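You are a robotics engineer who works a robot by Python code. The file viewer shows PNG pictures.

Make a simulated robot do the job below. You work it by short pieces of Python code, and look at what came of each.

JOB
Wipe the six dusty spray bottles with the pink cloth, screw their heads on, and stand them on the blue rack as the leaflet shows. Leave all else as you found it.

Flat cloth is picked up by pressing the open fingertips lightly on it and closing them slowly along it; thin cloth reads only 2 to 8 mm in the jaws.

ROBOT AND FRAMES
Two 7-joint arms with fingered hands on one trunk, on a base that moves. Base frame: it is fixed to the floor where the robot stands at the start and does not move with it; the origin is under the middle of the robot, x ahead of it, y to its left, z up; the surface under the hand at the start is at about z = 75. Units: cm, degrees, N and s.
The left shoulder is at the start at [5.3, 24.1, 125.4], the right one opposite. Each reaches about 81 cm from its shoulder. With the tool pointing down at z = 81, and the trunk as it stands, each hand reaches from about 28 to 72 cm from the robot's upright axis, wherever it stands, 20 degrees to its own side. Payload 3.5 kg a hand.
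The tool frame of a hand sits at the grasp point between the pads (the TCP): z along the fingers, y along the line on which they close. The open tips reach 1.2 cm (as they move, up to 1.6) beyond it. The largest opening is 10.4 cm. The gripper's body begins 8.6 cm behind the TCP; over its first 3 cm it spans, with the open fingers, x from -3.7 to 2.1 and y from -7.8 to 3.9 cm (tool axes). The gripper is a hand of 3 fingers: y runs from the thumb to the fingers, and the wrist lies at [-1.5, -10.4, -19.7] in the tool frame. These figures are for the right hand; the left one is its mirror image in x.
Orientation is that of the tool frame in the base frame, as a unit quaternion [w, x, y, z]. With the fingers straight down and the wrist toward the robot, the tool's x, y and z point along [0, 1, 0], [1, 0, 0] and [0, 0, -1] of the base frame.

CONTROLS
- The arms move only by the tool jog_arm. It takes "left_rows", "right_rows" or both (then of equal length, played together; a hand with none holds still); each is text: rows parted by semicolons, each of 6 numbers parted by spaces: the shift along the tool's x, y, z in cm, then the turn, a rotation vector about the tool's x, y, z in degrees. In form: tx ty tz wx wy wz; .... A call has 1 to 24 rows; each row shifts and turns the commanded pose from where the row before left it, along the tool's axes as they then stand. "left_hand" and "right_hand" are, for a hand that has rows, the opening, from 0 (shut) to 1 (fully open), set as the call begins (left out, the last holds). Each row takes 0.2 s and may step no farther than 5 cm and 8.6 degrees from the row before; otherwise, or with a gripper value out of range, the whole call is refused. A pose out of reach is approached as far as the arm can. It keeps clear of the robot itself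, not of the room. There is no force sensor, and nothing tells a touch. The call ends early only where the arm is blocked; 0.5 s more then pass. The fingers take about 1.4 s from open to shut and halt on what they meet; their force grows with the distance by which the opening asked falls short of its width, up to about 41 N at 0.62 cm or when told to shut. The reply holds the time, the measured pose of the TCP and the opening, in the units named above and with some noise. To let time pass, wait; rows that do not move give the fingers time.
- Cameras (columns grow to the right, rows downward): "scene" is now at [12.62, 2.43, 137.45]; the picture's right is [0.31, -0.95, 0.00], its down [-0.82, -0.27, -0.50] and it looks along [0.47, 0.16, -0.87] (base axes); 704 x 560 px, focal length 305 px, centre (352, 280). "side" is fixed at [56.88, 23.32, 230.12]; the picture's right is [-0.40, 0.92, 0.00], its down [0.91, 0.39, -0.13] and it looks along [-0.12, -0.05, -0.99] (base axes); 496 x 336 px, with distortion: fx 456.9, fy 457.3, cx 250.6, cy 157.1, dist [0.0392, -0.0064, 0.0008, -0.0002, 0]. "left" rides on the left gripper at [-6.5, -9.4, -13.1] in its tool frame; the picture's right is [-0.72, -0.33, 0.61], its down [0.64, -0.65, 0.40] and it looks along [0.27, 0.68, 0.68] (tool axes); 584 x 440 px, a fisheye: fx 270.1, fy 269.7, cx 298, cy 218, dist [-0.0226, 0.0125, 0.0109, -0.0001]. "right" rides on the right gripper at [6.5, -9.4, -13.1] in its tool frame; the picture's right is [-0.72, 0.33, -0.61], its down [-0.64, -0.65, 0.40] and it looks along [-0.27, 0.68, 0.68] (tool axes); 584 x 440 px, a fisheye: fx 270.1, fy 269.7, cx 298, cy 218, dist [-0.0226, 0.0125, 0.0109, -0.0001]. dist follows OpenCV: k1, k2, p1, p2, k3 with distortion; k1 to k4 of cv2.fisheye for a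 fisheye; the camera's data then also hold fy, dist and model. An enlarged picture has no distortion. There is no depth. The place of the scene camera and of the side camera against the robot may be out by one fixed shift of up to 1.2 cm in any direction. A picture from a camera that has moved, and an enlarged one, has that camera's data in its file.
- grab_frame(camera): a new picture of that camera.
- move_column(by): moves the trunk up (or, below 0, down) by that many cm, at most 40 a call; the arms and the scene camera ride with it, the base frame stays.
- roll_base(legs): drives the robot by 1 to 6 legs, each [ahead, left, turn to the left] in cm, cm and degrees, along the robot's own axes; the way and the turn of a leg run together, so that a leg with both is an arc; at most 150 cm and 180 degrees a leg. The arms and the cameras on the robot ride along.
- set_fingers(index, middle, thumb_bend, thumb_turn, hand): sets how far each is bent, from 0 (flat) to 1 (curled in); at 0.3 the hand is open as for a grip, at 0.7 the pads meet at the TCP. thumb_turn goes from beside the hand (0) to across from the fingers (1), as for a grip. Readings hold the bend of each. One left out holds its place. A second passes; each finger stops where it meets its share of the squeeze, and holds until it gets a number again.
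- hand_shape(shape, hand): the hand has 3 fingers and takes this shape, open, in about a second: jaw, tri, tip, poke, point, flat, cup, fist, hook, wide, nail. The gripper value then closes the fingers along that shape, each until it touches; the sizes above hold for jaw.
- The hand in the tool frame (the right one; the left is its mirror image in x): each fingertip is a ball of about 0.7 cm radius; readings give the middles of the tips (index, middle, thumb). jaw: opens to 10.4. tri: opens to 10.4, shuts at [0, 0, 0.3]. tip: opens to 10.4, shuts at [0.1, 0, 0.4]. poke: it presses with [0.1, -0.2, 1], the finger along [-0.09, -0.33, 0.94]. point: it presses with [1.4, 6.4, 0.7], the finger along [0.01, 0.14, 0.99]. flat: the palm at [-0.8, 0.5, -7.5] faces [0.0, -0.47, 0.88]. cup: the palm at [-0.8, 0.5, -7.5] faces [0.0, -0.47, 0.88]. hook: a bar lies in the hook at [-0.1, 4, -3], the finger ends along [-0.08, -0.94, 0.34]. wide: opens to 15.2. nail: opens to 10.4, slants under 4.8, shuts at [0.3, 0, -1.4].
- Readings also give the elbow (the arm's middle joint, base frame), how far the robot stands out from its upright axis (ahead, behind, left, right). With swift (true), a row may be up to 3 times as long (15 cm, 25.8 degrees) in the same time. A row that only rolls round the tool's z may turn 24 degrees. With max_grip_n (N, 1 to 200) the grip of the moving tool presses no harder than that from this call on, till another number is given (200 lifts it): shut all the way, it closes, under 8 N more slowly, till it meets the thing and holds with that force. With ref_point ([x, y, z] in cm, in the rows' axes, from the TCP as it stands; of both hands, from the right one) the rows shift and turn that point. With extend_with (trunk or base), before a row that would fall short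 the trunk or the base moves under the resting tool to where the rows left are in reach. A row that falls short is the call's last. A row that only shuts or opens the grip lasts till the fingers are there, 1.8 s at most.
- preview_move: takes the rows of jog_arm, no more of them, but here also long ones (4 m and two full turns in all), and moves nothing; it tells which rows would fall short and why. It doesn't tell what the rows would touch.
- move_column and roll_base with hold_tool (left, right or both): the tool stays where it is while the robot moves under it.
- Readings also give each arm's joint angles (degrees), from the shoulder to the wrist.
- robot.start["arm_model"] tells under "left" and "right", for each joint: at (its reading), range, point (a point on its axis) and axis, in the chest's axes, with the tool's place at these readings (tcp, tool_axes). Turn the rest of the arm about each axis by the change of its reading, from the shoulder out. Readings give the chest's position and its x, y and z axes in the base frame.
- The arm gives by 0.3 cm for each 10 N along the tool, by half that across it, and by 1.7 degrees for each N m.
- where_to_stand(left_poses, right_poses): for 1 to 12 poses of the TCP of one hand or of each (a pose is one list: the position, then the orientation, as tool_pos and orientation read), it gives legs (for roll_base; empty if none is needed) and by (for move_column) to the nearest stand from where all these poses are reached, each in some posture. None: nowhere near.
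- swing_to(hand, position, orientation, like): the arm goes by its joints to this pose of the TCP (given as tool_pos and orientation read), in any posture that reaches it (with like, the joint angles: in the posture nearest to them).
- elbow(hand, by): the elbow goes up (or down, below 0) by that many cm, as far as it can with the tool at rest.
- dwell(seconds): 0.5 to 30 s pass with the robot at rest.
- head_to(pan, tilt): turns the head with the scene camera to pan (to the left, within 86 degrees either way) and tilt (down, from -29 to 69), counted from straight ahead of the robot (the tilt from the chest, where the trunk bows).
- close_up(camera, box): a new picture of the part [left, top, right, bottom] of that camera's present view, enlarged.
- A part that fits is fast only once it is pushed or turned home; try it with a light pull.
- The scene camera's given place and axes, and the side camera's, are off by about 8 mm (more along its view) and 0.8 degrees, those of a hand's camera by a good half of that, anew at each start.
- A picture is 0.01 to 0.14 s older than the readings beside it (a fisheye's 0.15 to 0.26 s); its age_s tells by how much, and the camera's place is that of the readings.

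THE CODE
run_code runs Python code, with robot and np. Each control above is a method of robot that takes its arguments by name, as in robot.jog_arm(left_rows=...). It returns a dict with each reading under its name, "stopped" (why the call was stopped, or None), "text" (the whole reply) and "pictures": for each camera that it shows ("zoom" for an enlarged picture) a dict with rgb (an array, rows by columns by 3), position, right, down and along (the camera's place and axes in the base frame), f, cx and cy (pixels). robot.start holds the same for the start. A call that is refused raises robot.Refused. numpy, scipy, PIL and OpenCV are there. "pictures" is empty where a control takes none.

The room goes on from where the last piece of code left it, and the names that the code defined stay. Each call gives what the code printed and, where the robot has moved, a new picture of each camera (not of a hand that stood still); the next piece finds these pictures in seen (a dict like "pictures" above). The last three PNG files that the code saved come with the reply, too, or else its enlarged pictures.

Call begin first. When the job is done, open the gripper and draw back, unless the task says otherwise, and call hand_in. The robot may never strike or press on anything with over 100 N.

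Request:
begin()

```text
The code runs in /workdir/runs/start0.
time: 0.0
left_tool_pos: [29.34, 36.88, 92.02]
left_orientation: [-0.001, 0.707, 0.707, 0.0]
left_finger_gap: 10.34
left_shape: jaw
left_bend: [0.3, 0.3, 0.3, 0.97]
left_fingertips: [[-0.58, 5.82, 0.28], [1.06, 5.84, 0.44], [-0.02, -5.97, 0.22]]
left_joint angles: [-33.5, 33.6, 29.4, 142.7, 38.6, -72.1, 11.7]
left_elbow: [-7.94, 42.12, 104.95]
right_tool_pos: [53.04, 5.62, 101.87]
right_orientation: [0.0, 0.707, 0.707, 0.0]
right_finger_gap: 10.38
right_shape: jaw
right_bend: [0.3, 0.3, 0.3, 0.97]
right_fingertips: [[0.53, 5.86, 0.19], [-1.11, 5.9, 0.37], [-0.03, -5.91, 0.2]]
right_joint angles: [89.3, 3.3, -89.9, 83.9, 47.5, -83.7, 83.1]
right_elbow: [35.46, -22.75, 122.48]
trunk travel left (down, up): [-35.0, 40.4]
robot x, y, heading: [0.18, 0.06, 0.0]
stands out: [60.8, 24.0, 49.1, 30.0]
chest position: [3.29, -0.08, 125.65]
chest axes: [[0.9959, 0.0, -0.0909], [0.0, 1.0, 0.0], [0.0909, 0.0, 0.9959]]
head pan, tilt: [18.1, 60.0]
at 0 s; pictures: scene, right, left, side
```

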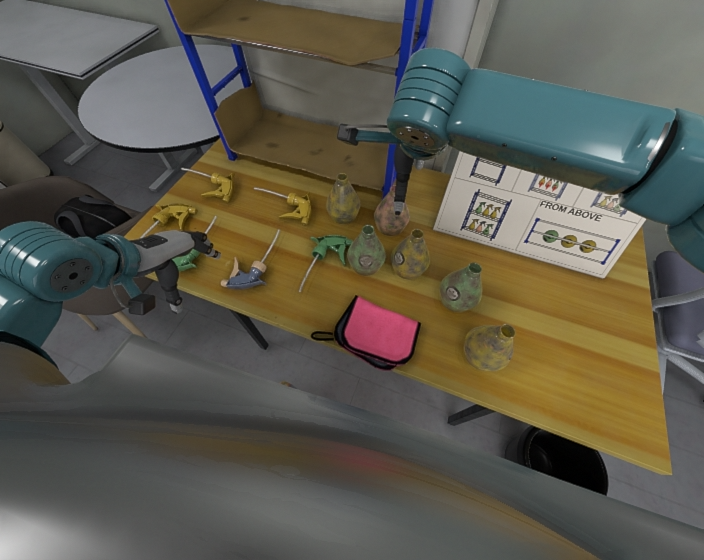

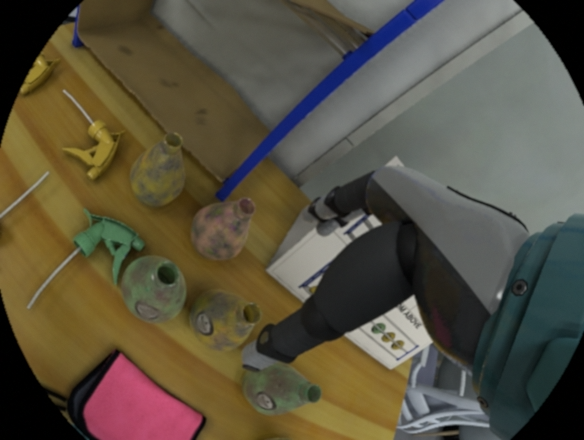

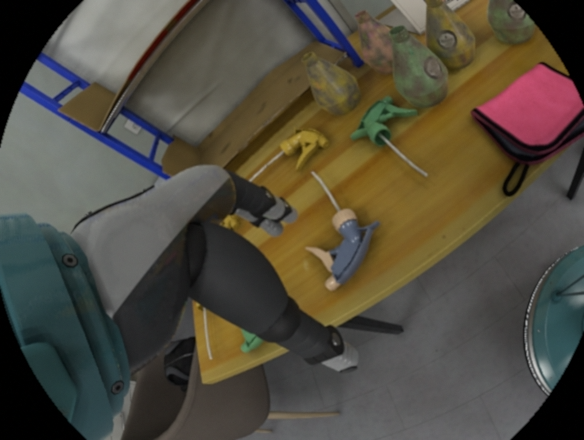

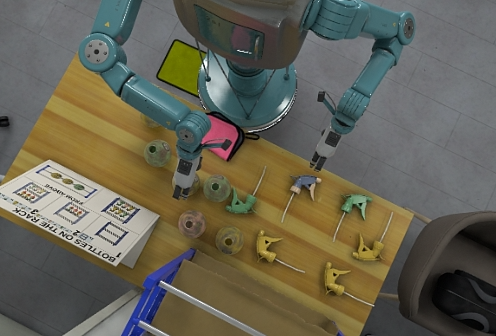

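```python
import os
from PIL import Image
print(robot.start.keys())
print(robot.start['arm_model'])
r=robot.close_up(camera='side',box=[0,150,170,280])
print(r['text'])
Image.fromarray(np.rot90(r['pictures']['zoom']['rgb'],2)).save('a.png')
r=robot.close_up(camera='scene',box=[430,140,650,290])
Image.fromarray(r['pictures']['zoom']['rgb']).save('b.png')
print({k:(v if k!='rgb' else v.shape) for k,v in r['pictures']['zoom'].items()})
r=robot.close_up(camera='scene',box=[150,140,450,380])
Image.fromarray(r['pictures']['zoom']['rgb']).save('c.png')
```

```text
dict_keys(['stopped', 'text', 'time', 'left_tool_pos', 'left_orientation', 'left_finger_gap', 'left_shape', 'left_bend', 'left_fingertips', 'left_joint angles', 'left_elbow', 'right_tool_pos', 'right_orientation', 'right_finger_gap', 'right_shape', 'right_bend', 'right_fingertips', 'right_joint angles', 'right_elbow', 'trunk travel left (down, up)', 'robot x, y, heading', 'stands out', 'chest position', 'chest axes', 'head pan, tilt', 'pictures', 'arm_model'])
{'left': {'at': [-33.52, 33.61, 29.36, 142.7, 38.65, -72.06, 11.7], 'range': [[-66.0, 170.0], [-23.0, 147.0], [-147.0, 147.0], [2.0, 144.0], [-164.0, 164.0], [-115.0, 115.0], [-172.0, 172.0]], 'point': [[2.0, 17.35, 0.0], [2.0, 24.05, 0.0], [-2.16, 29.06, -6.28], [-9.35, 41.92, -21.67], [-0.16, 42.1, -19.92], [16.82, 38.45, -12.39], [20.52, 38.45, -16.46]], 'axis': [[0.0, -1.0, 0.0], [0.8337, 0.0, -0.5522], [0.4599, -0.5536, 0.6943], [0.1423, -0.7258, -0.673], [-0.897, 0.1929, -0.3978], [-0.1502, -0.9792, -0.1362], [-0.6719, 0.0001, 0.7407]], 'slides': [False, False, False, False, False, False, False], 'tcp': [29.02, 36.94, -31.08], 'tool_axes': [[0.0, 1.0, -0.0001], [0.9959, 0.0, 0.0908], [0.0908, -0.0001, -0.9959]]}, 'right': {'at': [89.32, 3.31, -89.93, 83.94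, 47.51, -83.72, 83.06], 'range': [[-66.0, 170.0], [-23.0, 147.0], [-147.0, 147.0], [2.0, 144.0], [-164.0, 164.0], [-115.0, 115.0], [-172.0, 172.0]], 'point': [[2.0, -17.35, 0.0], [2.0, -24.05, 0.0], [11.03, -24.57, -0.11], [32.27, -22.92, -0.36], [36.56, -14.6, -0.4], [39.64, 4.08, -0.41], [43.33, 4.07, -4.48]], 'axis': [[0.0, -1.0, 0.0], [-0.0119, 0.0, -0.9999], [0.9983, -0.0577, -0.0118], [0.0118, -0.0012, 0.9999], [0.1628, 0.9867, -0.0007], [0.7354, -0.1209, 0.6667], [0.6716, -0.0005, -0.7409]], 'slides': [False, False, False, False, False, False, False], 'tcp': [51.83, 5.58, -19.11], 'tool_axes': [[0.0004, 1.0, -0.0003], [0.9959, -0.0004, 0.0905], [0.0905, -0.0003, -0.9959]]}}
2.56 times; it has an f, cx and cy of its own
{'position': array([ 12.62,   2.43, 137.45]), 'right': array([ 0.3115, -0.9503,  0.    ]), 'down': array([-0.8233, -0.2699, -0.4993]), 'along': array([ 0.4745,  0.1555, -0.8664]), 'f': 976.8, 'cx': -249.6, 'cy': 488.0, 'age_s': 0.021, 'rgb': (560, 704, 3)}
at 0 s; pictures: a.png, b.png, c.png
```

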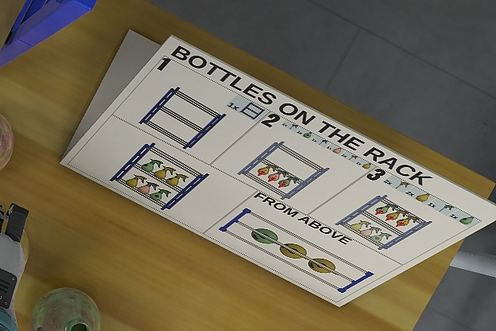

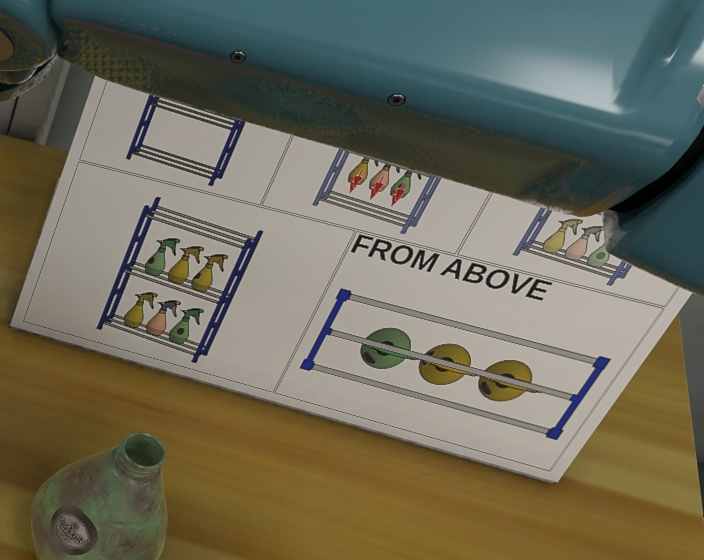

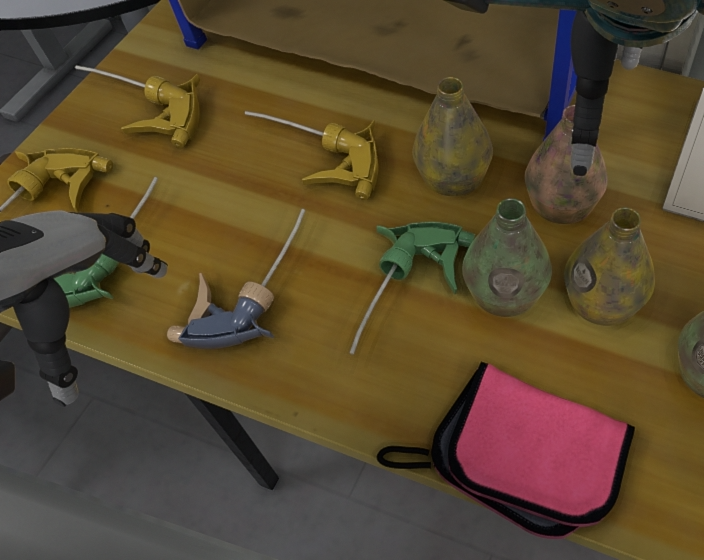

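```python
import cv2, time, json
from scipy.spatial.transform import Rotation as Rot
np.set_printoptions(precision=2,suppress=True,linewidth=150)
def q2R(q): return Rot.from_quat([q[1],q[2],q[3],q[0]]).as_matrix()
def R2q(R):
    q=Rot.from_matrix(R).as_quat(); return [float(q[3]),float(q[0]),float(q[1]),float(q[2])]
S=dict(robot.start)
def upd(r):
    for k,v in r.items():
        if k not in('pictures','text'): S[k]=v
    return r
def pose(h): return np.array(S[h+'_tool_pos'],float), q2R(S[h+'_orientation'])
def save(img,name): Image.fromarray(np.ascontiguousarray(img)).save(name)
def zoom(cam,box,name=None,rot=0):
    r=robot.close_up(camera=cam,box=[int(b) for b in box]); p=r['pictures']['zoom']
    if name: save(np.rot90(p['rgb'],rot),name)
    return p
p=zoom('side',[10,155,100,225],'a.png',2)
p=zoom('side',[70,175,160,255],'b.png',2)
p=zoom('side',[130,150,410,336],'c.png',2)
print({k:(v if k!='rgb' else v.shape) for k,v in robot.start['pictures']['right'].items()})
print({k:(v if k!='rgb' else v.shape) for k,v in robot.start['pictures']['side'].items()})
```

```text
{'position': array([ 43.81,  11.95, 115.04]), 'right': array([ 0.33, -0.72,  0.61]), 'down': array([-0.65, -0.64, -0.4 ]), 'along': array([ 0.68, -0.27, -0.68]), 'f': 270.1, 'cx': 298.0, 'cy': 218.0, 'fy': 269.7, 'dist': array([-0.02,  0.01,  0.01, -0.  ]), 'model': 'fisheye', 'age_s': 0.216, 'rgb': (440, 584, 3)}
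{'position': array([ 56.88,  23.32, 230.12]), 'right': array([-0.4 ,  0.92,  0.  ]), 'down': array([ 0.91,  0.39, -0.13]), 'along': array([-0.12, -0.05, -0.99]), 'f': 456.9, 'cx': 250.6, 'cy': 157.1, 'fy': 457.3, 'dist': array([ 0.04, -0.01,  0.  , -0.  ,  0.  ]), 'model': 'radial', 'age_s': 0.09, 'rgb': (336, 496, 3)}
at 0 s; pictures: a.png, b.png, c.png
```

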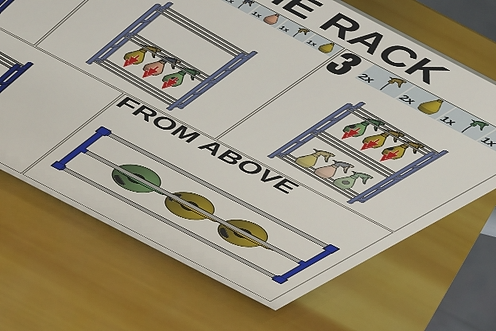

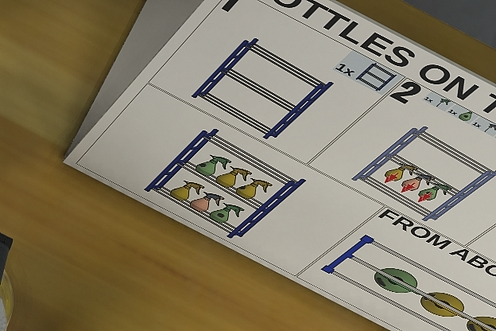

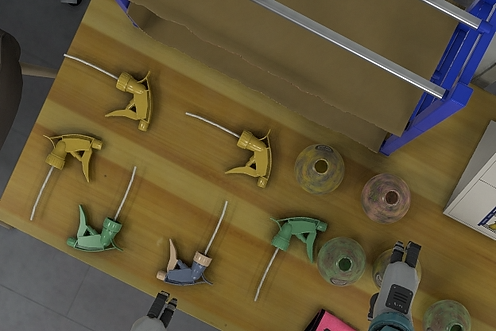

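```python
def cam_R(p): return np.stack([p['right'],p['down'],p['along']],1)
def orth(M):
    U,_,Vt=np.linalg.svd(M); return U@Vt
def Kof(p): return np.array([[p['f'],0,p['cx']],[0,p.get('fy',p['f']),p['cy']],[0,0,1.]])
def ray(p,u,v):
    K=Kof(p); m=p.get('model')
    pt=np.array([[[u,v]]],float)
    if m=='fisheye': xy=cv2.fisheye.undistortPoints(pt,K,np.array(p['dist'],float))[0,0]
    elif m=='radial': xy=cv2.undistortPoints(pt,K,np.array(p['dist'],float))[0,0]
    else: xy=np.array([(u-p['cx'])/K[0,0],(v-p['cy'])/K[1,1]])
    d=cam_R(p)@np.array([xy[0],xy[1],1.]); return np.array(p['position'],float), d/np.linalg.norm(d)
def hit(p,u,v,z=75.):
    o,d=ray(p,u,v); return o+d*(z-o[2])/d[2]
def proj(p,X):
    X=np.atleast_2d(np.array(X,float)); Xc=(X-p['position'])@cam_R(p); K=Kof(p); m=p.get('model')
    if m=='fisheye': uv=cv2.fisheye.projectPoints(Xc[None],np.zeros(3),np.zeros(3),K,np.array(p['dist'],float))[0][0]
    elif m=='radial': uv=cv2.projectPoints(Xc,np.zeros(3),np.zeros(3),K,np.array(p['dist'],float))[0][:,0]
    else: uv=np.stack([K[0,0]*Xc[:,0]/Xc[:,2]+K[0,2],K[1,1]*Xc[:,1]/Xc[:,2]+K[1,2]],1)
    return uv
def tri(*obs):
    A=np.zeros((3,3));b=np.zeros(3);rs=[]
    for p,u,v in obs:
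        o,d=ray(p,u,v); M=np.eye(3)-np.outer(d,d); A+=M;b+=M@o; rs.append((o,M))
    X=np.linalg.solve(A,b); return X,[round(float(np.linalg.norm(M@(X-o))),2) for o,M in rs]
P0=robot.start['pictures']
sc,sd=P0['scene'],P0['side']
print('table corners scene',[hit(sc,*uv) for uv in [(671,472),(130,240),(220,140),(645,218)]])
print('table corners side',[hit(sd,*uv) for uv in [(413,213),(78,52),(362,334)]])
print('mouths')
for a,b in [((342,177),(231,242)),((368,229),(217,186)),((417,234),None),((474,269),(153,149)),((507,331),None)]:
    if b: print(tri((sc,*a),(sd,*b)))
    else: print(hit(sc,*a,z=88))
print('rack feet',hit(sc,232,159),hit(sc,387,192), hit(sd,193,251))
print('leaflet',hit(sc,434,228),hit(sc,604,277))
print('cloth',[hit(sc,*uv) for uv in [(356,296),(420,323),(410,362),(338,340),(311,336)]])
```

```text
table corners scene [array([ 27.55, -50.87,  75.  ]), array([40.36, 71.21, 75.  ]), array([82.92, 70.07, 75.  ]), array([ 89.42, -54.88,  75.  ])]
table corners side [array([34.51, 72.96, 75.  ]), array([ 28.5 , -54.64,  75.  ]), array([77.39, 71.39, 75.  ])]
mouths
(array([66.35, 21.7 , 87.24]), [0.79, 0.79])
(array([52.37, 11.04, 88.36]), [0.91, 0.91])
[54.18  2.04 88.  ]
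(array([ 49.94, -11.67,  87.44]), [1.41, 1.41])
[ 38.4  -16.95  88.  ]
rack feet [76.   61.86 75.  ] [77.25 13.18 75.  ] [75.16 10.33 75.  ]
leaflet [68.45 -1.87 75.  ] [ 66.25 -42.99  75.  ]
cloth [array([43.08, 11.45, 75.  ]), array([41.15, -3.85, 75.  ]), array([32.12, -3.66, 75.  ]), array([31.94, 11.88, 75.  ]), array([30.98, 17.66, 75.  ])]
at 0 s; pictures: none, as the robot has not moved
```

```python
def rows_between(p0,R0,p1,R1,n):
    rv=Rot.from_matrix(R0.T@R1).as_rotvec()
    rows=[];Rc=R0.copy();pc=p0.copy()
    for i in range(1,n+1):
        pn=p0+(p1-p0)*i/n; Rn=R0@Rot.from_rotvec(rv*i/n).as_matrix()
        rows.append(np.r_[Rc.T@(pn-pc),np.degrees(Rot.from_matrix(Rc.T@Rn).as_rotvec())]); Rc,pc=Rn,pn
    return rows
def nsteps(p0,R0,p1,R1,step,astep):
    a=np.degrees(np.linalg.norm(Rot.from_matrix(R0.T@R1).as_rotvec()))
    return max(1,int(np.ceil(max(np.linalg.norm(p1-p0)/step,a/astep)-1e-6)))
def fmt(rows): return '; '.join(' '.join('%.4f'%x for x in r) for r in rows)
LAST={}
def jog(left=None,right=None,lh=None,rh=None,**kw):
    n=len(left) if left is not None else len(right)
    for i in range(0,n,24):
        a=dict(kw)
        if left is not None:
            a['left_rows']=fmt(left[i:i+24])
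            if lh is not None: a['left_hand']=float(lh)
        if right is not None:
            a['right_rows']=fmt(right[i:i+24])
            if rh is not None: a['right_hand']=float(rh)
        r=upd(robot.jog_arm(**a)); LAST['r']=r
        if r['stopped']:
            print('STOPPED:',r['stopped']); return r
    return r
def path_rows(h,wps,step=4,astep=8):
    p,R=pose(h); rows=[]
    for w in wps:
        p1=np.array(w[0],float) if w[0] is not None else p; R1=w[1] if w[1] is not None else R
        rows+=rows_between(p,R,p1,R1,nsteps(p,R,p1,R1,step,astep)); p,R=p1,R1
    return rows,p,R
def err(h,p,R):
    pm,Rm=pose(h); return pm-p, np.degrees(np.linalg.norm(Rot.from_matrix(Rm.T@R).as_rotvec()))
def path(h,wps,step=4,astep=8,grip=None,quiet=False,**kw):
    rows,p,R=path_rows(h,wps,step,astep)
    r=jog(**{h:rows,('lh' if h=='left' else 'rh'):grip},**kw)
    e,a=err(h,p,R)
    if not quiet or np.linalg.norm(e)>0.6 or a>2: print(h,'at',pose(h)[0],'err',e,'ang %.1f'%a,'gap',S[h+'_finger_gap'])
    return r
def go(h,p=None,R=None,**kw): return path(h,[(p,R)],**kw)
def preview(h,wps):
    p,R=pose(h); rows=[]
    for w in wps:
        p1=np.array(w[0],float) if w[0] is not None else p; R1=w[1] if w[1] is not None else R
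        rows+=rows_between(p,R,p1,R1,1); p,R=p1,R1
    r=robot.preview_move(**{h+'_rows':fmt(rows)}); return r['text']
def grip(h,v,n=1,**kw):
    r=jog(**{h:[np.zeros(6)]*n,('lh' if h=='left' else 'rh'):v},**kw); return S[h+'_finger_gap']
RD=np.array([[0,1,0],[1,0,0],[0,0,-1.]]).T
def Rz(a): return Rot.from_euler('z',a,degrees=True).as_matrix()
def Ry(a): return Rot.from_euler('y',a,degrees=True).as_matrix()
def Rx(a): return Rot.from_euler('x',a,degrees=True).as_matrix()
print(preview('right',[([40,-35,104],None)]))
r=go('right',[40,-35,104])
print(r['text'])
```

```text
every row is in reach
right fingertips at the last pose, as now bent (base frame): [[45.9, -34.4, 103.7], [46.0, -36.1, 103.6], [34.2, -35.0, 103.8]]
right at [ 40.11 -35.08 104.04] err [ 0.11 -0.08  0.04] ang 0.2 gap 10.38
time: 2.7
left_tool_pos: [29.33, 36.88, 92.01]
left_orientation: [-0.001, 0.707, 0.707, 0.0]
left_finger_gap: 10.34
left_shape: jaw
left_bend: [0.3, 0.3, 0.3, 0.97]
left_fingertips: [[-0.58, 5.82, 0.28], [1.06, 5.84, 0.44], [-0.02, -5.97, 0.22]]
left_joint angles: [-33.5, 33.5, 29.1, 142.4, 38.5, -71.8, 11.6]
left_elbow: [-8.26, 42.04, 105.05]
right_tool_pos: [40.11, -35.08, 104.04]
right_orientation: [-0.001, 0.706, 0.708, 0.0]
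right_finger_gap: 10.38
right_shape: jaw
right_bend: [0.3, 0.3, 0.3, 0.97]
right_fingertips: [[0.53, 5.86, 0.19], [-1.11, 5.9, 0.37], [-0.03, -5.91, 0.2]]
right_joint angles: [86.9, 90.4, -86.1, 135.2, 58.2, -61.9, 52.9]
right_elbow: [8.02, -54.36, 125.24]
right joints allow a turn about the tool's z of: [110.0, -220.0]
trunk travel left (down, up): [-35.0, 40.4]
robot x, y, heading: [0.18, 0.06, 0.0]
stands out: [47.7, 24.0, 49.0, 60.7]
chest position: [3.25, -0.1, 125.72]
chest axes: [[0.9959, 0.0001, -0.09], [-0.0001, 1.0, 0.0], [0.09, 0.0, 0.9959]]
head pan, tilt: [18.1, 60.0]
at 3 s; pictures: scene, right, side
```

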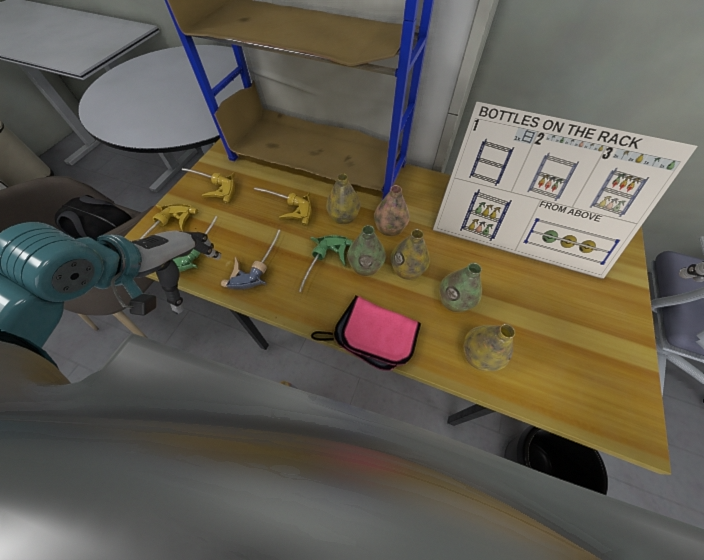

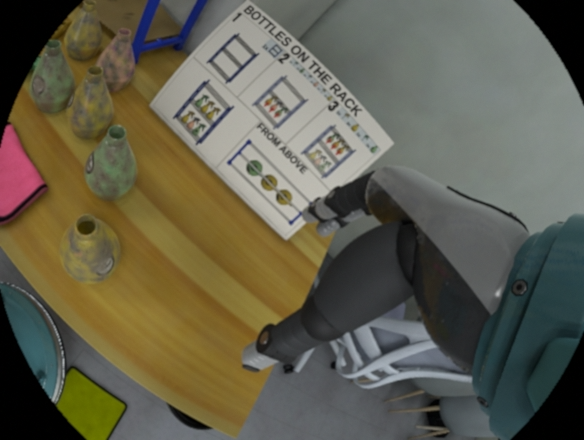

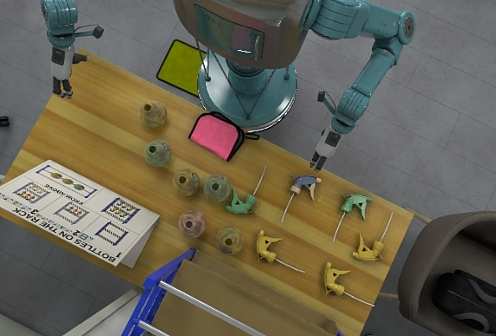

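```python
p=zoom('scene',[455,180,535,244],'a.png')
p=zoom('scene',[525,125,695,225],'b.png')
p=zoom('scene',[520,195,630,275],'c.png')
```

```text
at 3 s; pictures: a.png, b.png, c.png
```

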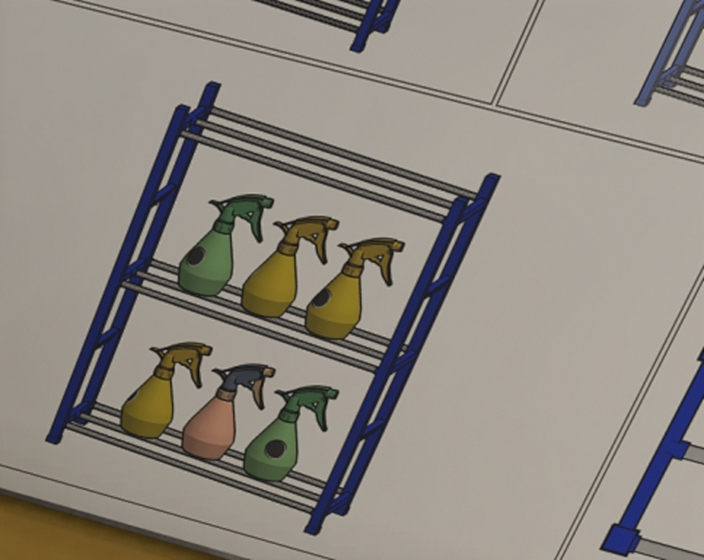

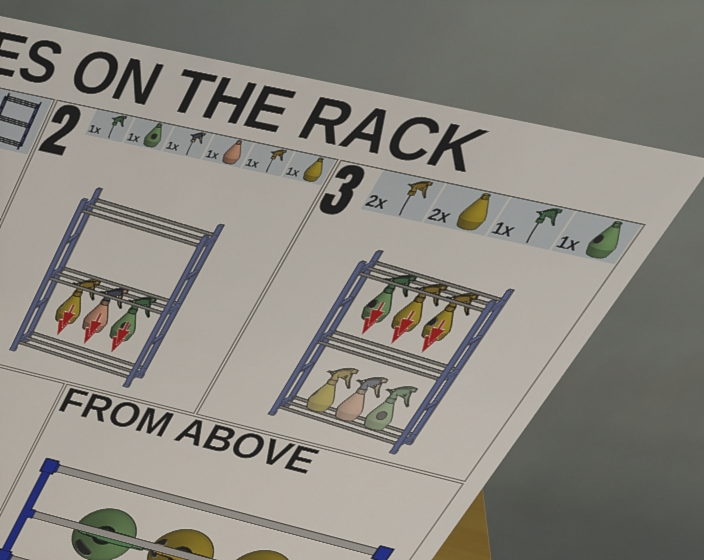

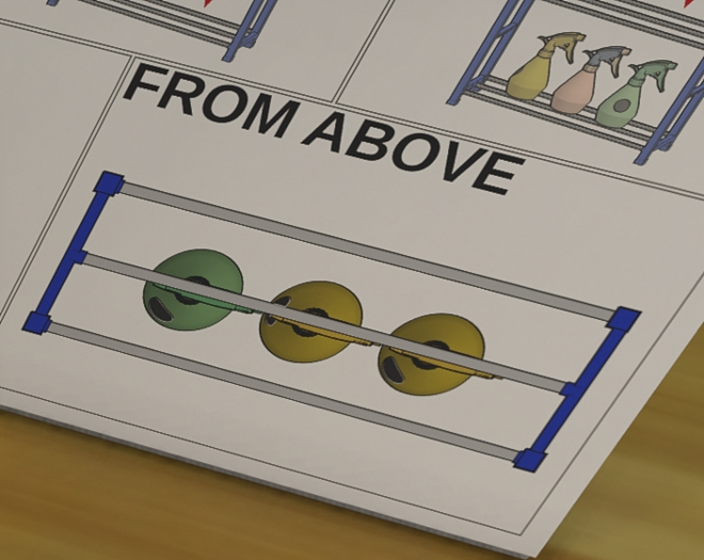

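```python
p=zoom('scene',[305,280,430,380],'a.png')
p=zoom('scene',[320,165,470,285],'b.png')
p=zoom('scene',[160,0,440,222],'c.png')
```

```text
at 3 s; pictures: a.png, b.png, c.png
```

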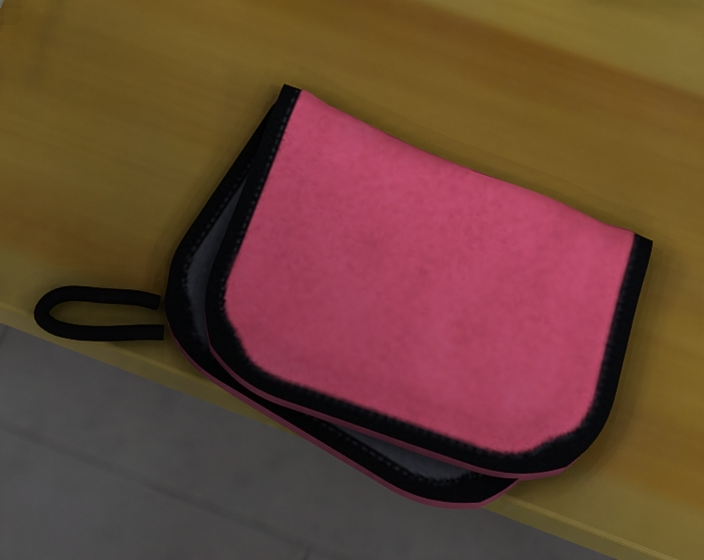

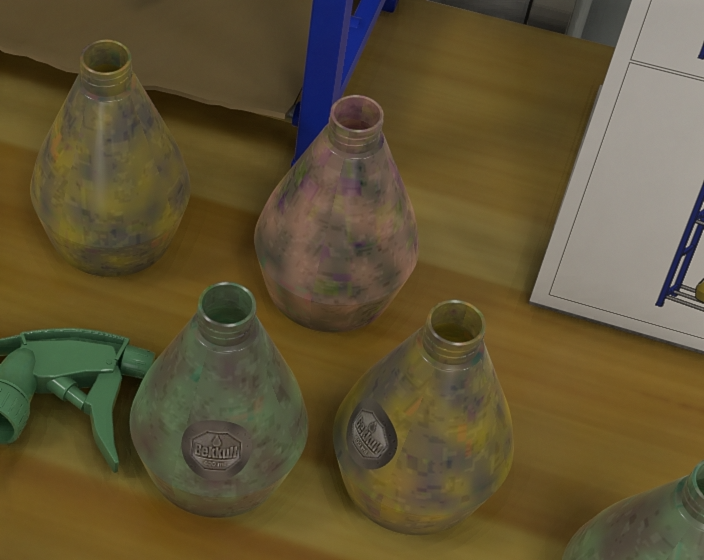

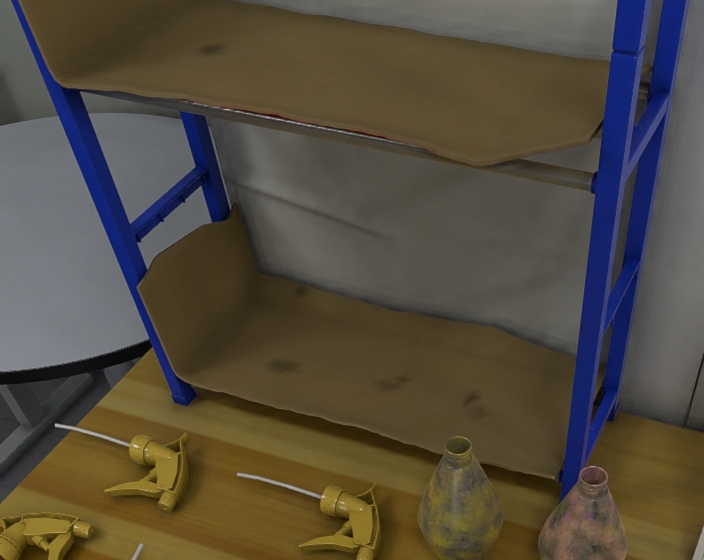

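```python
np.set_printoptions(precision=4)
p=zoom('right',[140,0,400,240],'a.png')
print({k:(v if k!='rgb' else v.shape) for k,v in p.items()})
print({k:(v if k!='rgb' else v.shape) for k,v in seen['right'].items()})
pp,RR=pose('right'); print(RR.T@(p['position']-pp), RR.T@cam_R(p), RR.T@cam_R(seen['right']))
p=zoom('left',[440,40,584,200],'b.png')
print({k:(v if k!='rgb' else v.shape) for k,v in p.items()})
p=zoom('left',[290,160,410,300],'c.png')
np.set_printoptions(precision=2)
print(os.getcwd(), os.listdir('.'))
```

```text
{'position': array([ 30.61, -28.63, 117.21]), 'right': array([ 0.3264, -0.7197,  0.6129]), 'down': array([-0.652 , -0.6409, -0.4052]), 'along': array([ 0.6844, -0.2673, -0.6784]), 'f': 406.4, 'cx': 368.7, 'cy': 527.7, 'age_s': 0.224, 'rgb': (584, 584, 3)}
{'position': array([ 30.61, -28.63, 117.21]), 'right': array([ 0.3264, -0.7197,  0.6129]), 'down': array([-0.652 , -0.6409, -0.4052]), 'along': array([ 0.6844, -0.2673, -0.6784]), 'f': 270.1, 'cx': 298.0, 'cy': 218.0, 'fy': 269.7, 'dist': array([-0.0226,  0.0125,  0.0109, -0.0001]), 'model': 'fisheye', 'age_s': 0.224, 'rgb': (440, 584, 3)}
[  6.4955  -9.5003 -13.1474] [[-0.7198 -0.6396 -0.2702]
 [ 0.3235 -0.6532  0.6846]
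 [-0.6144  0.4052  0.6771]] [[-0.7198 -0.6396 -0.2702]
 [ 0.3235 -0.6532  0.6846]
 [-0.6144  0.4052  0.6771]]
{'position': array([ 19.96,  30.4 , 105.12]), 'right': array([-0.3274, -0.7188, -0.6132]), 'down': array([-0.6511,  0.6421, -0.4049]), 'along': array([ 0.6847,  0.2667, -0.6782]), 'f': 282.1, 'cx': -21.1, 'cy': 604.7, 'age_s': 0.214, 'rgb': (584, 584, 3)}
/workdir/runs/start0 ['now.json', '.link', '.new', 'a.png', '.mark', 'c.png', '.shown', 'printed.txt', 'pics', 'b.png']
at 3 s; pictures: a.png, b.png, c.png
```

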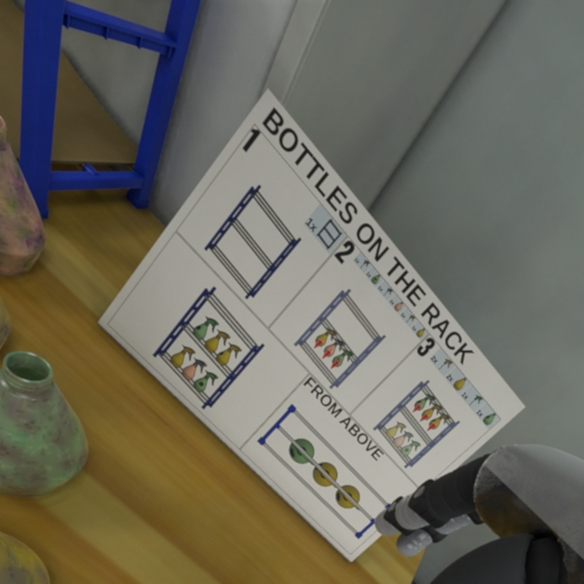

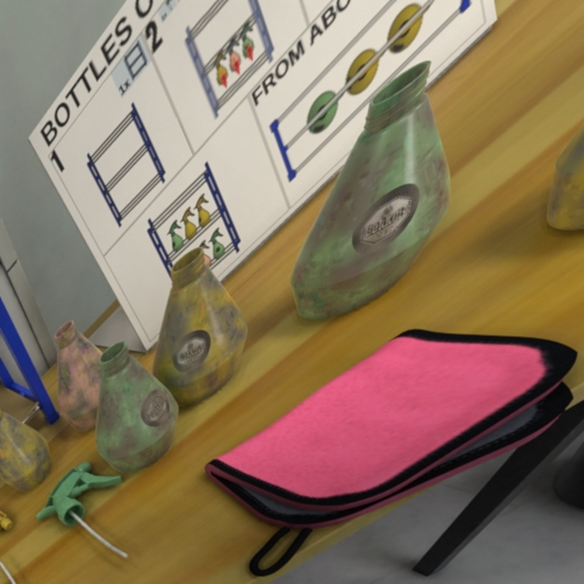

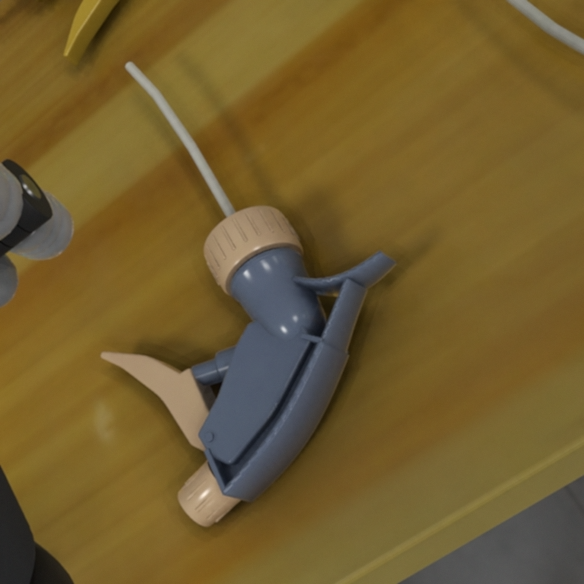

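```python
import pickle
def strip(p): return dict(p)
def box_for(p,pts,margin=8,square=False):
    uv=proj(p,pts); H,W=p['rgb'].shape[:2]
    l,t=uv.min(0)-margin; r_,b=uv.max(0)+margin
    return [max(0,l),max(0,t),min(W,r_),min(H,b)]
def frame(cam):
    r=robot.grab_frame(camera=cam); return r['pictures'][cam]
def look(cam,pts,margin=8,name=None):
    p=frame(cam); return zoom(cam,box_for(p,pts,margin),name)
ps=frame('scene'); pr=frame('right'); pd=frame('side')
pz=zoom('right',[140,0,400,240])
LC=[tri((ps,*a),(pz,*b)) for a,b in [((477,102),(268,90)),((697,146),(524,406)),((604,277),(353,561)),((434,228),(99,323))]]
print(LC)
LC=np.array([c[0] for c in LC])
CAL=[]
CAL.append(('scene',look('scene',LC)))
CAL.append(('side',look('side',LC)))
CAL.append(('right',look('right',LC)))
CAMT={h:(pose(h)[1].T@(frame(h)['position']-pose(h)[0]), pose(h)[1].T@cam_R(frame(h))) for h in('left','right')}
print(CAMT)
posesR=[([42,-30,104],Rz(35)@Ry(-20)@RD),([45,-22,106],Rz(-15)@Ry(-25)@RD),([45,-40,104],Rz(60)@Ry(-10)@RD),([48,-30,112],Rz(20)@Rx(-30)@Ry(-10)@RD),([48,-30,106],Rz(20)@Rx(30)@Ry(-25)@RD),([50,-28,104],Rz(25)@Ry(-45)@RD),([48,-14,108],Rz(-5)@Ry(-10)@RD),([40,-35,104],Rz(25)@RD)]
print(preview('right',posesR))
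```

```text
[(array([85.25, -2.98, 99.89]), [0.88, 0.88]), (array([ 85.58, -47.26,  98.69]), [1.01, 1.01]), (array([ 72.38, -48.3 ,  67.75]), [0.13, 0.13]), (array([70.29, -2.01, 73.16]), [0.09, 0.09])]
{'left': (array([ -6.46,  -9.39, -13.11]), array([[-0.72,  0.64,  0.27],
       [-0.33, -0.65,  0.69],
       [ 0.61,  0.41,  0.68]])), 'right': (array([  6.5 ,  -9.5 , -13.15]), array([[-0.72, -0.64, -0.27],
       [ 0.32, -0.65,  0.68],
       [-0.61,  0.41,  0.68]]))}
right hand would fall short: row 2, 3, 6 (row 2: joint 4 at its end (1 is at the shoulder); short by 4.5 cm and 26.0 degrees; another posture of the arm reaches the last pose; with extend_with the robot looks for a place from which the rows are in reach)
right fingertips at the last pose, as now bent (base frame): [[45.0, -32.0, 103.6], [45.8, -33.5, 103.5], [34.6, -37.4, 103.7]]
at 3 s; pictures: scene, side, 025_zoom.png, 027_zoom.png, 029_zoom.png
```

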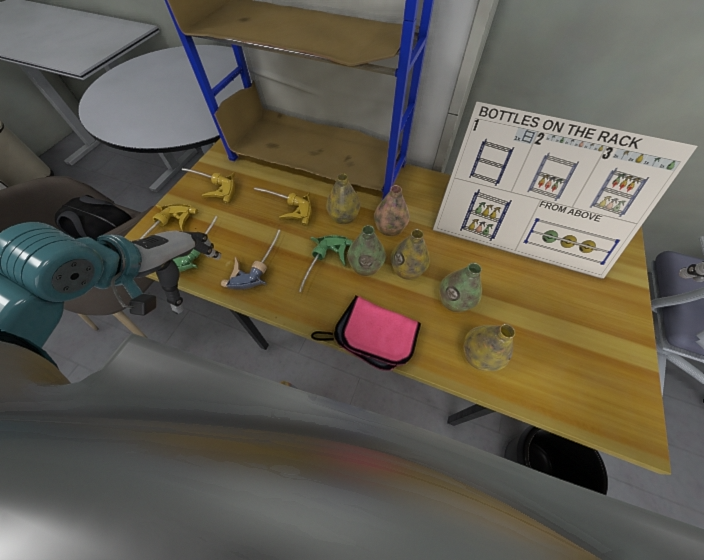

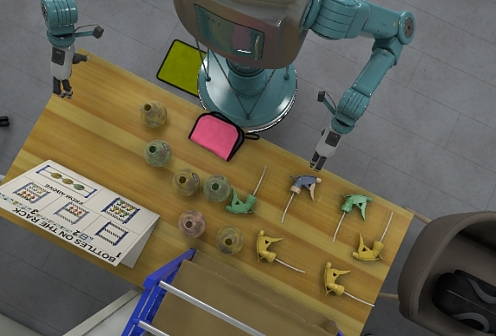

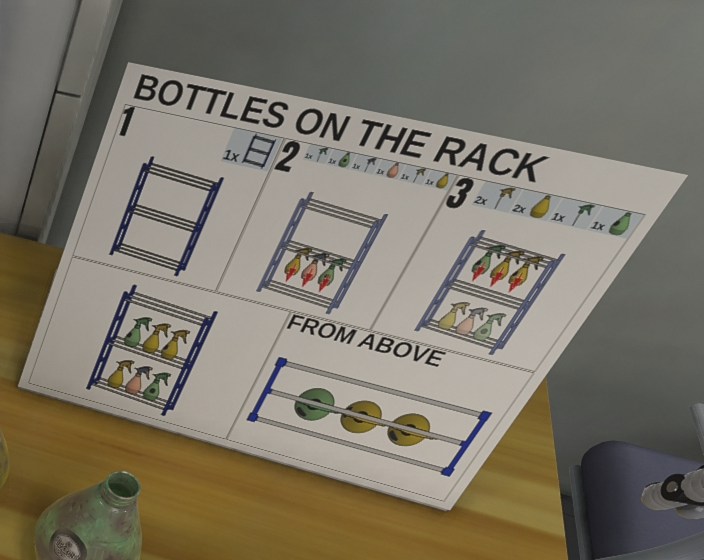

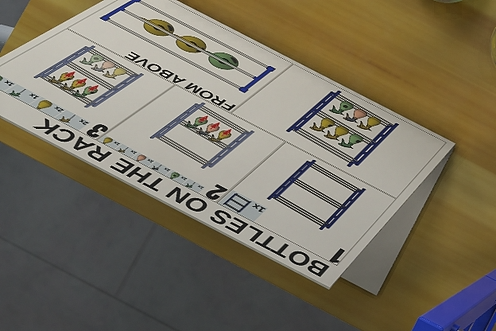

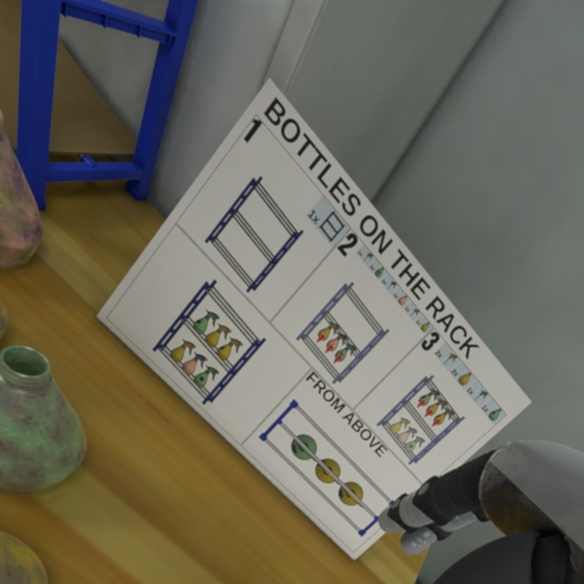

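```python
from scipy.optimize import least_squares
AM=robot.start['arm_model']
def rotv(a,t):
    a=a/np.linalg.norm(a); K=np.array([[0,-a[2],a[1]],[a[2],0,-a[0]],[-a[1],a[0],0]]); return np.eye(3)+np.sin(t)*K+(1-np.cos(t))*K@K
AMn={h:{k:np.array(v,float) for k,v in AM[h].items()} for h in AM}
def chest(): return np.array(S['chest position'],float), orth(np.array(S['chest axes'],float).T)
def fk(h,q,ch=None,full=False):
    m=AMn[h]; cp,cR=ch if ch is not None else chest()
    R=cR.copy(); t=cp.copy(); pts=[];axs=[]
    for i in range(7):
        pts.append(R@m['point'][i]+t); axs.append(R@m['axis'][i])
        Ri=rotv(m['axis'][i],np.radians(q[i]-m['at'][i])); ti=m['point'][i]-Ri@m['point'][i]
        t=R@ti+t; R=R@Ri
    p=R@m['tcp']+t; Rt=R@m['tool_axes'].T
    return (p,Rt,np.array(pts),np.array(axs)) if full else (p,Rt)
for h in('left','right'):
    p,R,pts,axs=fk(h,S[h+'_joint angles'],full=True); print(h,p,pose(h)[0],np.abs(R-pose(h)[1]).max()); print(pts); print((pts-p)@R); print(axs@R)
def ik(h,p,R,q0,ch=None,iters=60,marg=2,pull=0.0):
    m=AMn[h]; lo=m['range'][:,0]+marg; hi=m['range'][:,1]-marg; q=np.clip(np.array(q0,float),lo,hi)
    for it in range(iters):
        pc,Rc,pts,axs=fk(h,q,ch,True)
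        e=np.r_[p-pc,20*Rot.from_matrix(R@Rc.T).as_rotvec()]
        if np.linalg.norm(e)<0.02: break
        J=np.vstack([np.cross(axs,pc-pts).T,20*axs.T])
        free=np.ones(7,bool)
        for k in range(3):
            Jf=J*free; dq=np.degrees(Jf.T@np.linalg.solve(Jf@Jf.T+1.0*np.eye(6),e))
            bad=((q<=lo+1e-6)&(dq<0))|((q>=hi-1e-6)&(dq>0))
            if not bad.any(): break
            free&=~bad
        s=np.abs(dq).max()
        if s>15: dq*=15/s
        q=np.clip(q+dq,lo,hi)
    return q,np.linalg.norm(e)
def ik_all(h,p,R,ch=None,n=30,seed=0,marg=2):
    m=AMn[h]; rng=np.random.default_rng(seed); out=[]
    for i in range(n):
        q0=m['range'][:,0]+rng.random(7)*(m['range'][:,1]-m['range'][:,0])
        q,e=ik(h,np.array(p,float),R,q0,ch,marg=marg)
        if e<0.1: out.append(q)
    return out
posesR=[([44,-30,104],Rz(35)@Ry(-15)@RD),([52,-20,104],Rz(-15)@Ry(-15)@RD),([48,-36,104],Rz(55)@Ry(-10)@RD),([50,-30,112],Rz(20)@Rx(-30)@Ry(-10)@RD),([50,-30,106],Rz(20)@Rx(30)@Ry(-20)@RD),([57,-28,104],Rz(25)@Ry(-40)@RD),([52,-14,108],Rz(-5)@Ry(-10)@RD),([40,-35,104],Rz(25)@RD)]
print(preview('right',posesR))
```

```text
left [29.37 36.84 91.96] [29.33 36.88 92.01] 0.0030333243191886386
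[[  5.24  17.25 125.54]
 [  5.24  23.95 125.54]
 [  0.53  28.95 119.65]
 [ -8.03  41.76 104.94]
 [  1.29  41.96 105.8 ]
 [ 18.92  38.37 111.68]
 [ 22.23  38.37 107.29]]
[[-19.63 -24.15 -33.54]
 [-12.93 -24.14 -33.56]
 [ -7.92 -28.85 -27.67]
 [  4.93 -37.4  -12.98]
 [  5.12 -28.08 -13.84]
 [  1.51 -10.45 -19.72]
 [  1.51  -7.14 -15.33]]
[[-1.   -0.    0.  ]
 [ 0.    0.78  0.62]
 [-0.55  0.52 -0.65]
 [-0.73  0.08  0.68]
 [ 0.19 -0.93  0.31]
 [-0.98 -0.16  0.12]
 [ 0.   -0.6  -0.8 ]]
right [ 40.09 -35.2  103.97] [ 40.11 -35.08 104.04] 0.002673578014270671
[[  5.24 -17.45 125.54]
 [  5.24 -24.15 125.54]
 [  5.18 -33.2  125.55]
 [  7.91 -54.33 125.35]
 [ 16.23 -50.09 124.71]
 [ 29.62 -36.75 123.69]
 [ 32.93 -36.74 119.3 ]]
[[ 17.82 -34.79 -21.59]
 [ 11.12 -34.8  -21.6 ]
 [  2.08 -34.87 -21.62]
 [-19.06 -32.18 -21.44]
 [-14.83 -23.85 -20.78]
 [ -1.51 -10.44 -19.73]
 [ -1.52  -7.14 -15.34]]
[[-1.   -0.   -0.  ]
 [-0.   -0.15  0.99]
 [-1.   -0.01 -0.  ]
 [ 0.    0.08 -1.  ]
 [ 0.7   0.71  0.06]
 [-0.6   0.64 -0.48]
 [-0.    0.6   0.8 ]]
every row is in reach
right fingertips at the last pose, as now bent (base frame): [[45.0, -32.0, 103.6], [45.8, -33.5, 103.5], [34.6, -37.4, 103.7]]
at 3 s; pictures: scene, side
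```

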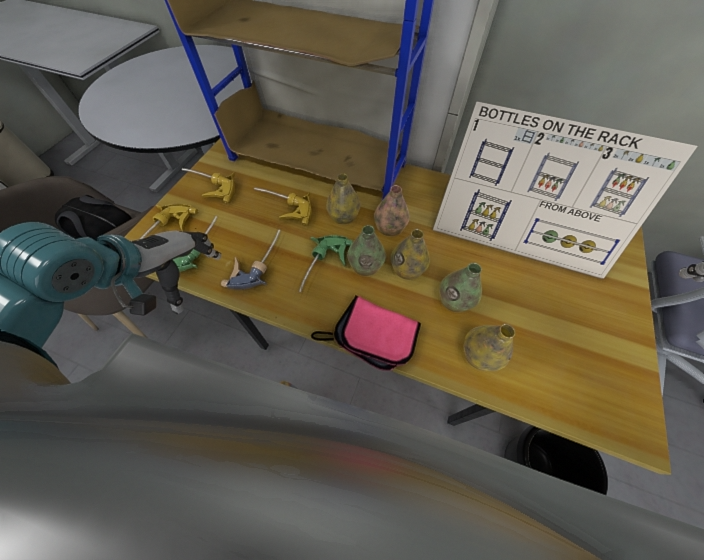

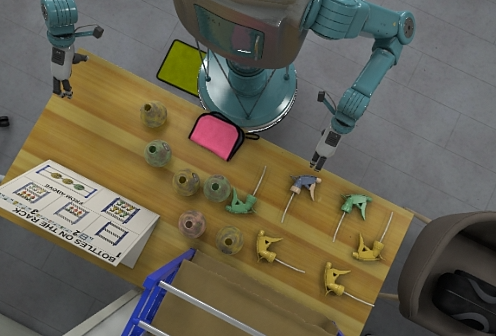

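```python
LC=np.array([hit(ps,477,102,102.5),hit(ps,697,146,102.5),hit(ps,604,277),hit(ps,434,228)]); print(LC)
VIEWS=[]
ims=[]
for P,R in posesR:
    r=go('right',P,R,quiet=True)
    if r['stopped']: break
    robot.dwell(seconds=0.5)
    pf=frame('right'); VIEWS.append(('right',pf))
    p=zoom('right',box_for(pf,LC,10)); CAL.append(('right',p)); ims.append(cv2.resize(p['rgb'],(292,292)))
save(np.vstack([np.hstack(ims[:4]),np.hstack(ims[4:8])]),'a.png')
```

```text
[[ 78.6   -2.22 102.5 ]
 [ 77.   -40.95 102.5 ]
 [ 66.32 -43.08  75.  ]
 [ 68.52  -1.88  75.  ]]
at 21 s; pictures: scene, right, side, a.png
```

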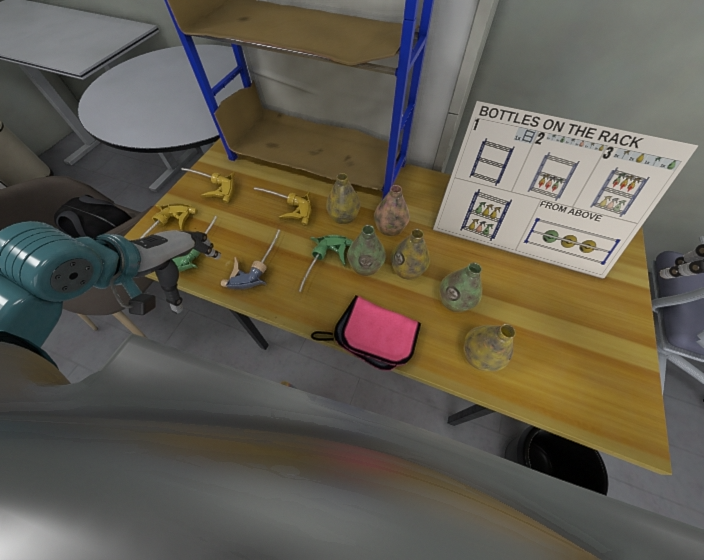

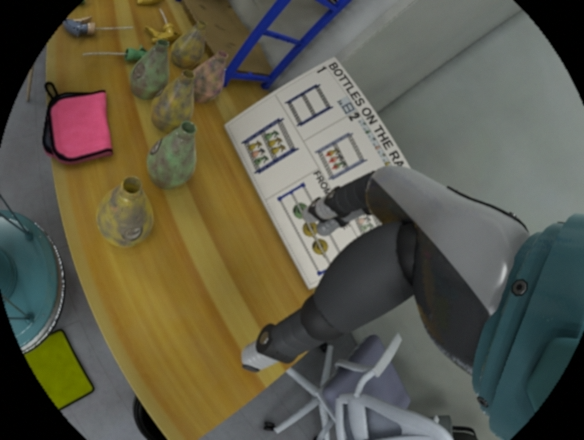

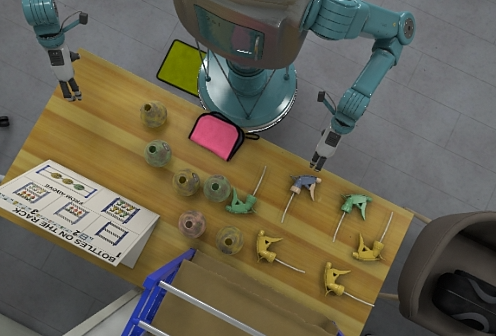

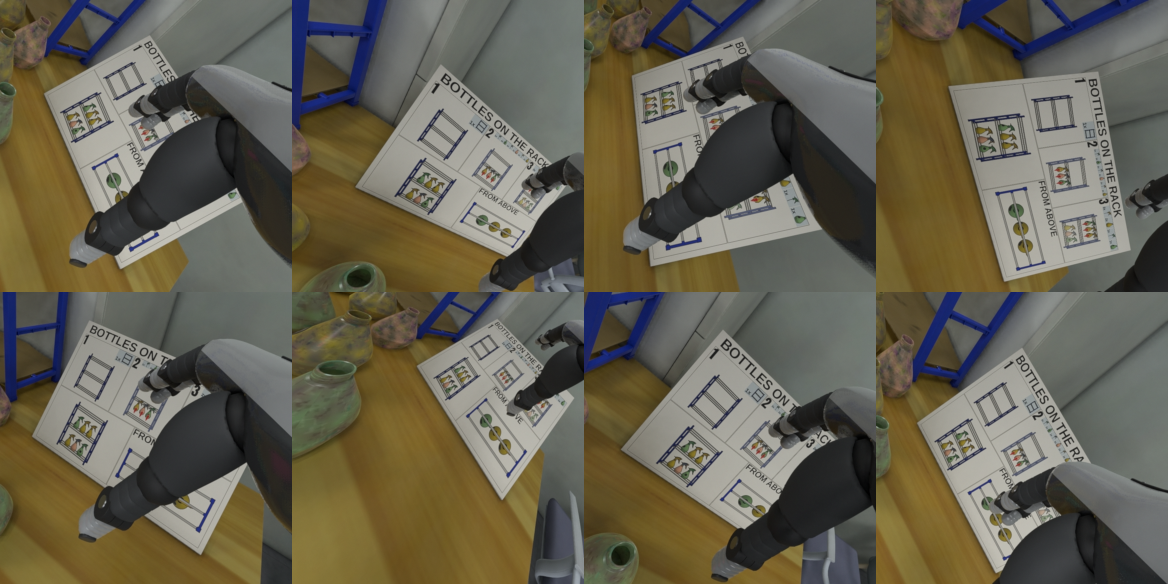

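```python
posesL=[([40,30,106],Rz(-25)@RD),([48,8,105],Rz(-45)@Ry(-15)@RD),([52,-5,104],Rz(-25)@Ry(-10)@RD),([50,-8,106],Rz(-70)@Ry(-10)@RD),([52,-5,112],Rz(-45)@Rx(30)@Ry(-10)@RD),([52,0,106],Rz(-45)@Rx(-30)@Ry(-20)@RD),([55,-5,104],Rz(-50)@Ry(-40)@RD),([52,-15,108],Rz(-35)@Ry(0)@RD),([45,20,106],Rz(-40)@Ry(-15)@RD)]
go('right',[36,-45,104],Rz(0)@RD)
print(preview('left',[([36,37,104],RD)]+posesL))
```

```text
right at [ 36.03 -45.07 104.04] err [ 0.03 -0.07  0.04] ang 0.1 gap 10.36
every row is in reach
left fingertips at the last pose, as now bent (base frame): [[49.0, 16.0, 107.2], [50.1, 17.2, 107.2], [40.7, 23.7, 104.3]]
at 22 s; pictures: scene, right, side
```

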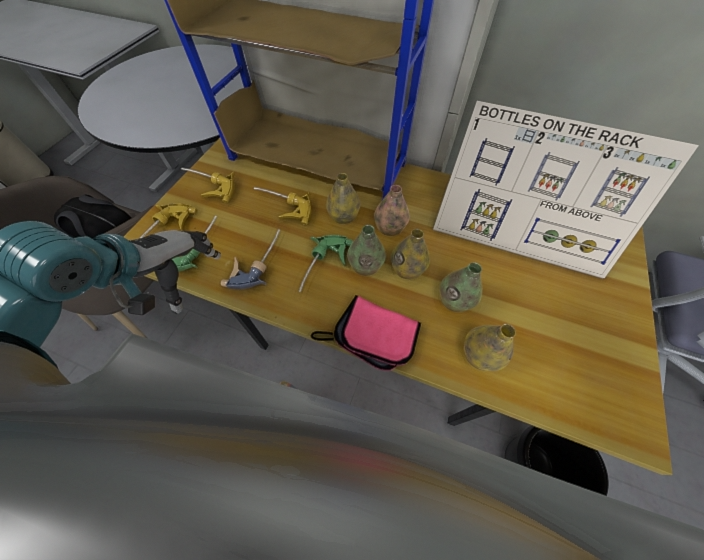

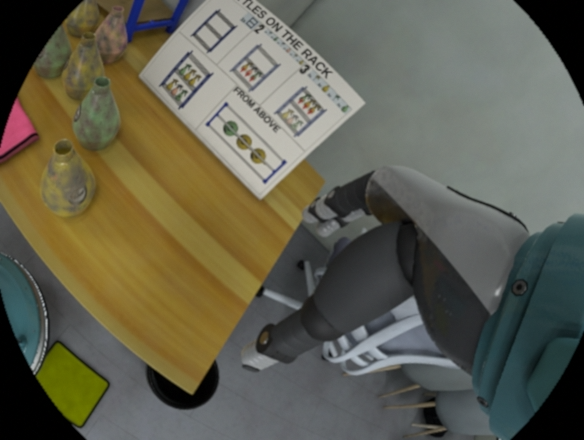

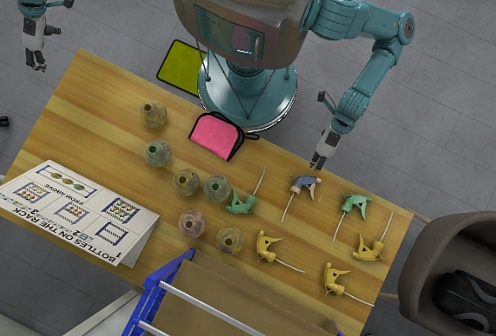

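```python
CAL.append(('right',look('right',LC,10)))
go('left',[36,37,104],RD,quiet=True)
ims=[]
for P,R in posesL:
    r=go('left',P,R,quiet=True)
    if r['stopped']: break
    robot.dwell(seconds=0.5)
    pf=frame('left'); VIEWS.append(('left',pf))
    p=zoom('left',box_for(pf,LC,10)); CAL.append(('left',p)); ims.append(cv2.resize(p['rgb'],(292,292)))
go('left',[36,45,104],RD,quiet=True)
for pan,tilt in [(-25,45),(0,25),(-50,55),(10,50),(0,55)]:
    upd(robot.head_to(pan=pan,tilt=tilt)); robot.dwell(seconds=0.5)
    pf=frame('scene'); VIEWS.append(('scene',pf))
    p=zoom('scene',box_for(pf,LC,10)); CAL.append(('scene',p)); ims.append(cv2.resize(p['rgb'],(292,292)))
CAL.append(('side',zoom('side',[0,150,170,280])))
while len(ims)<15: ims.append(ims[0]*0)
save(np.vstack([np.hstack(ims[i:i+5]) for i in(0,5,10)]),'a.png')
```

```text
at 54 s; pictures: scene, left, side, a.png
```

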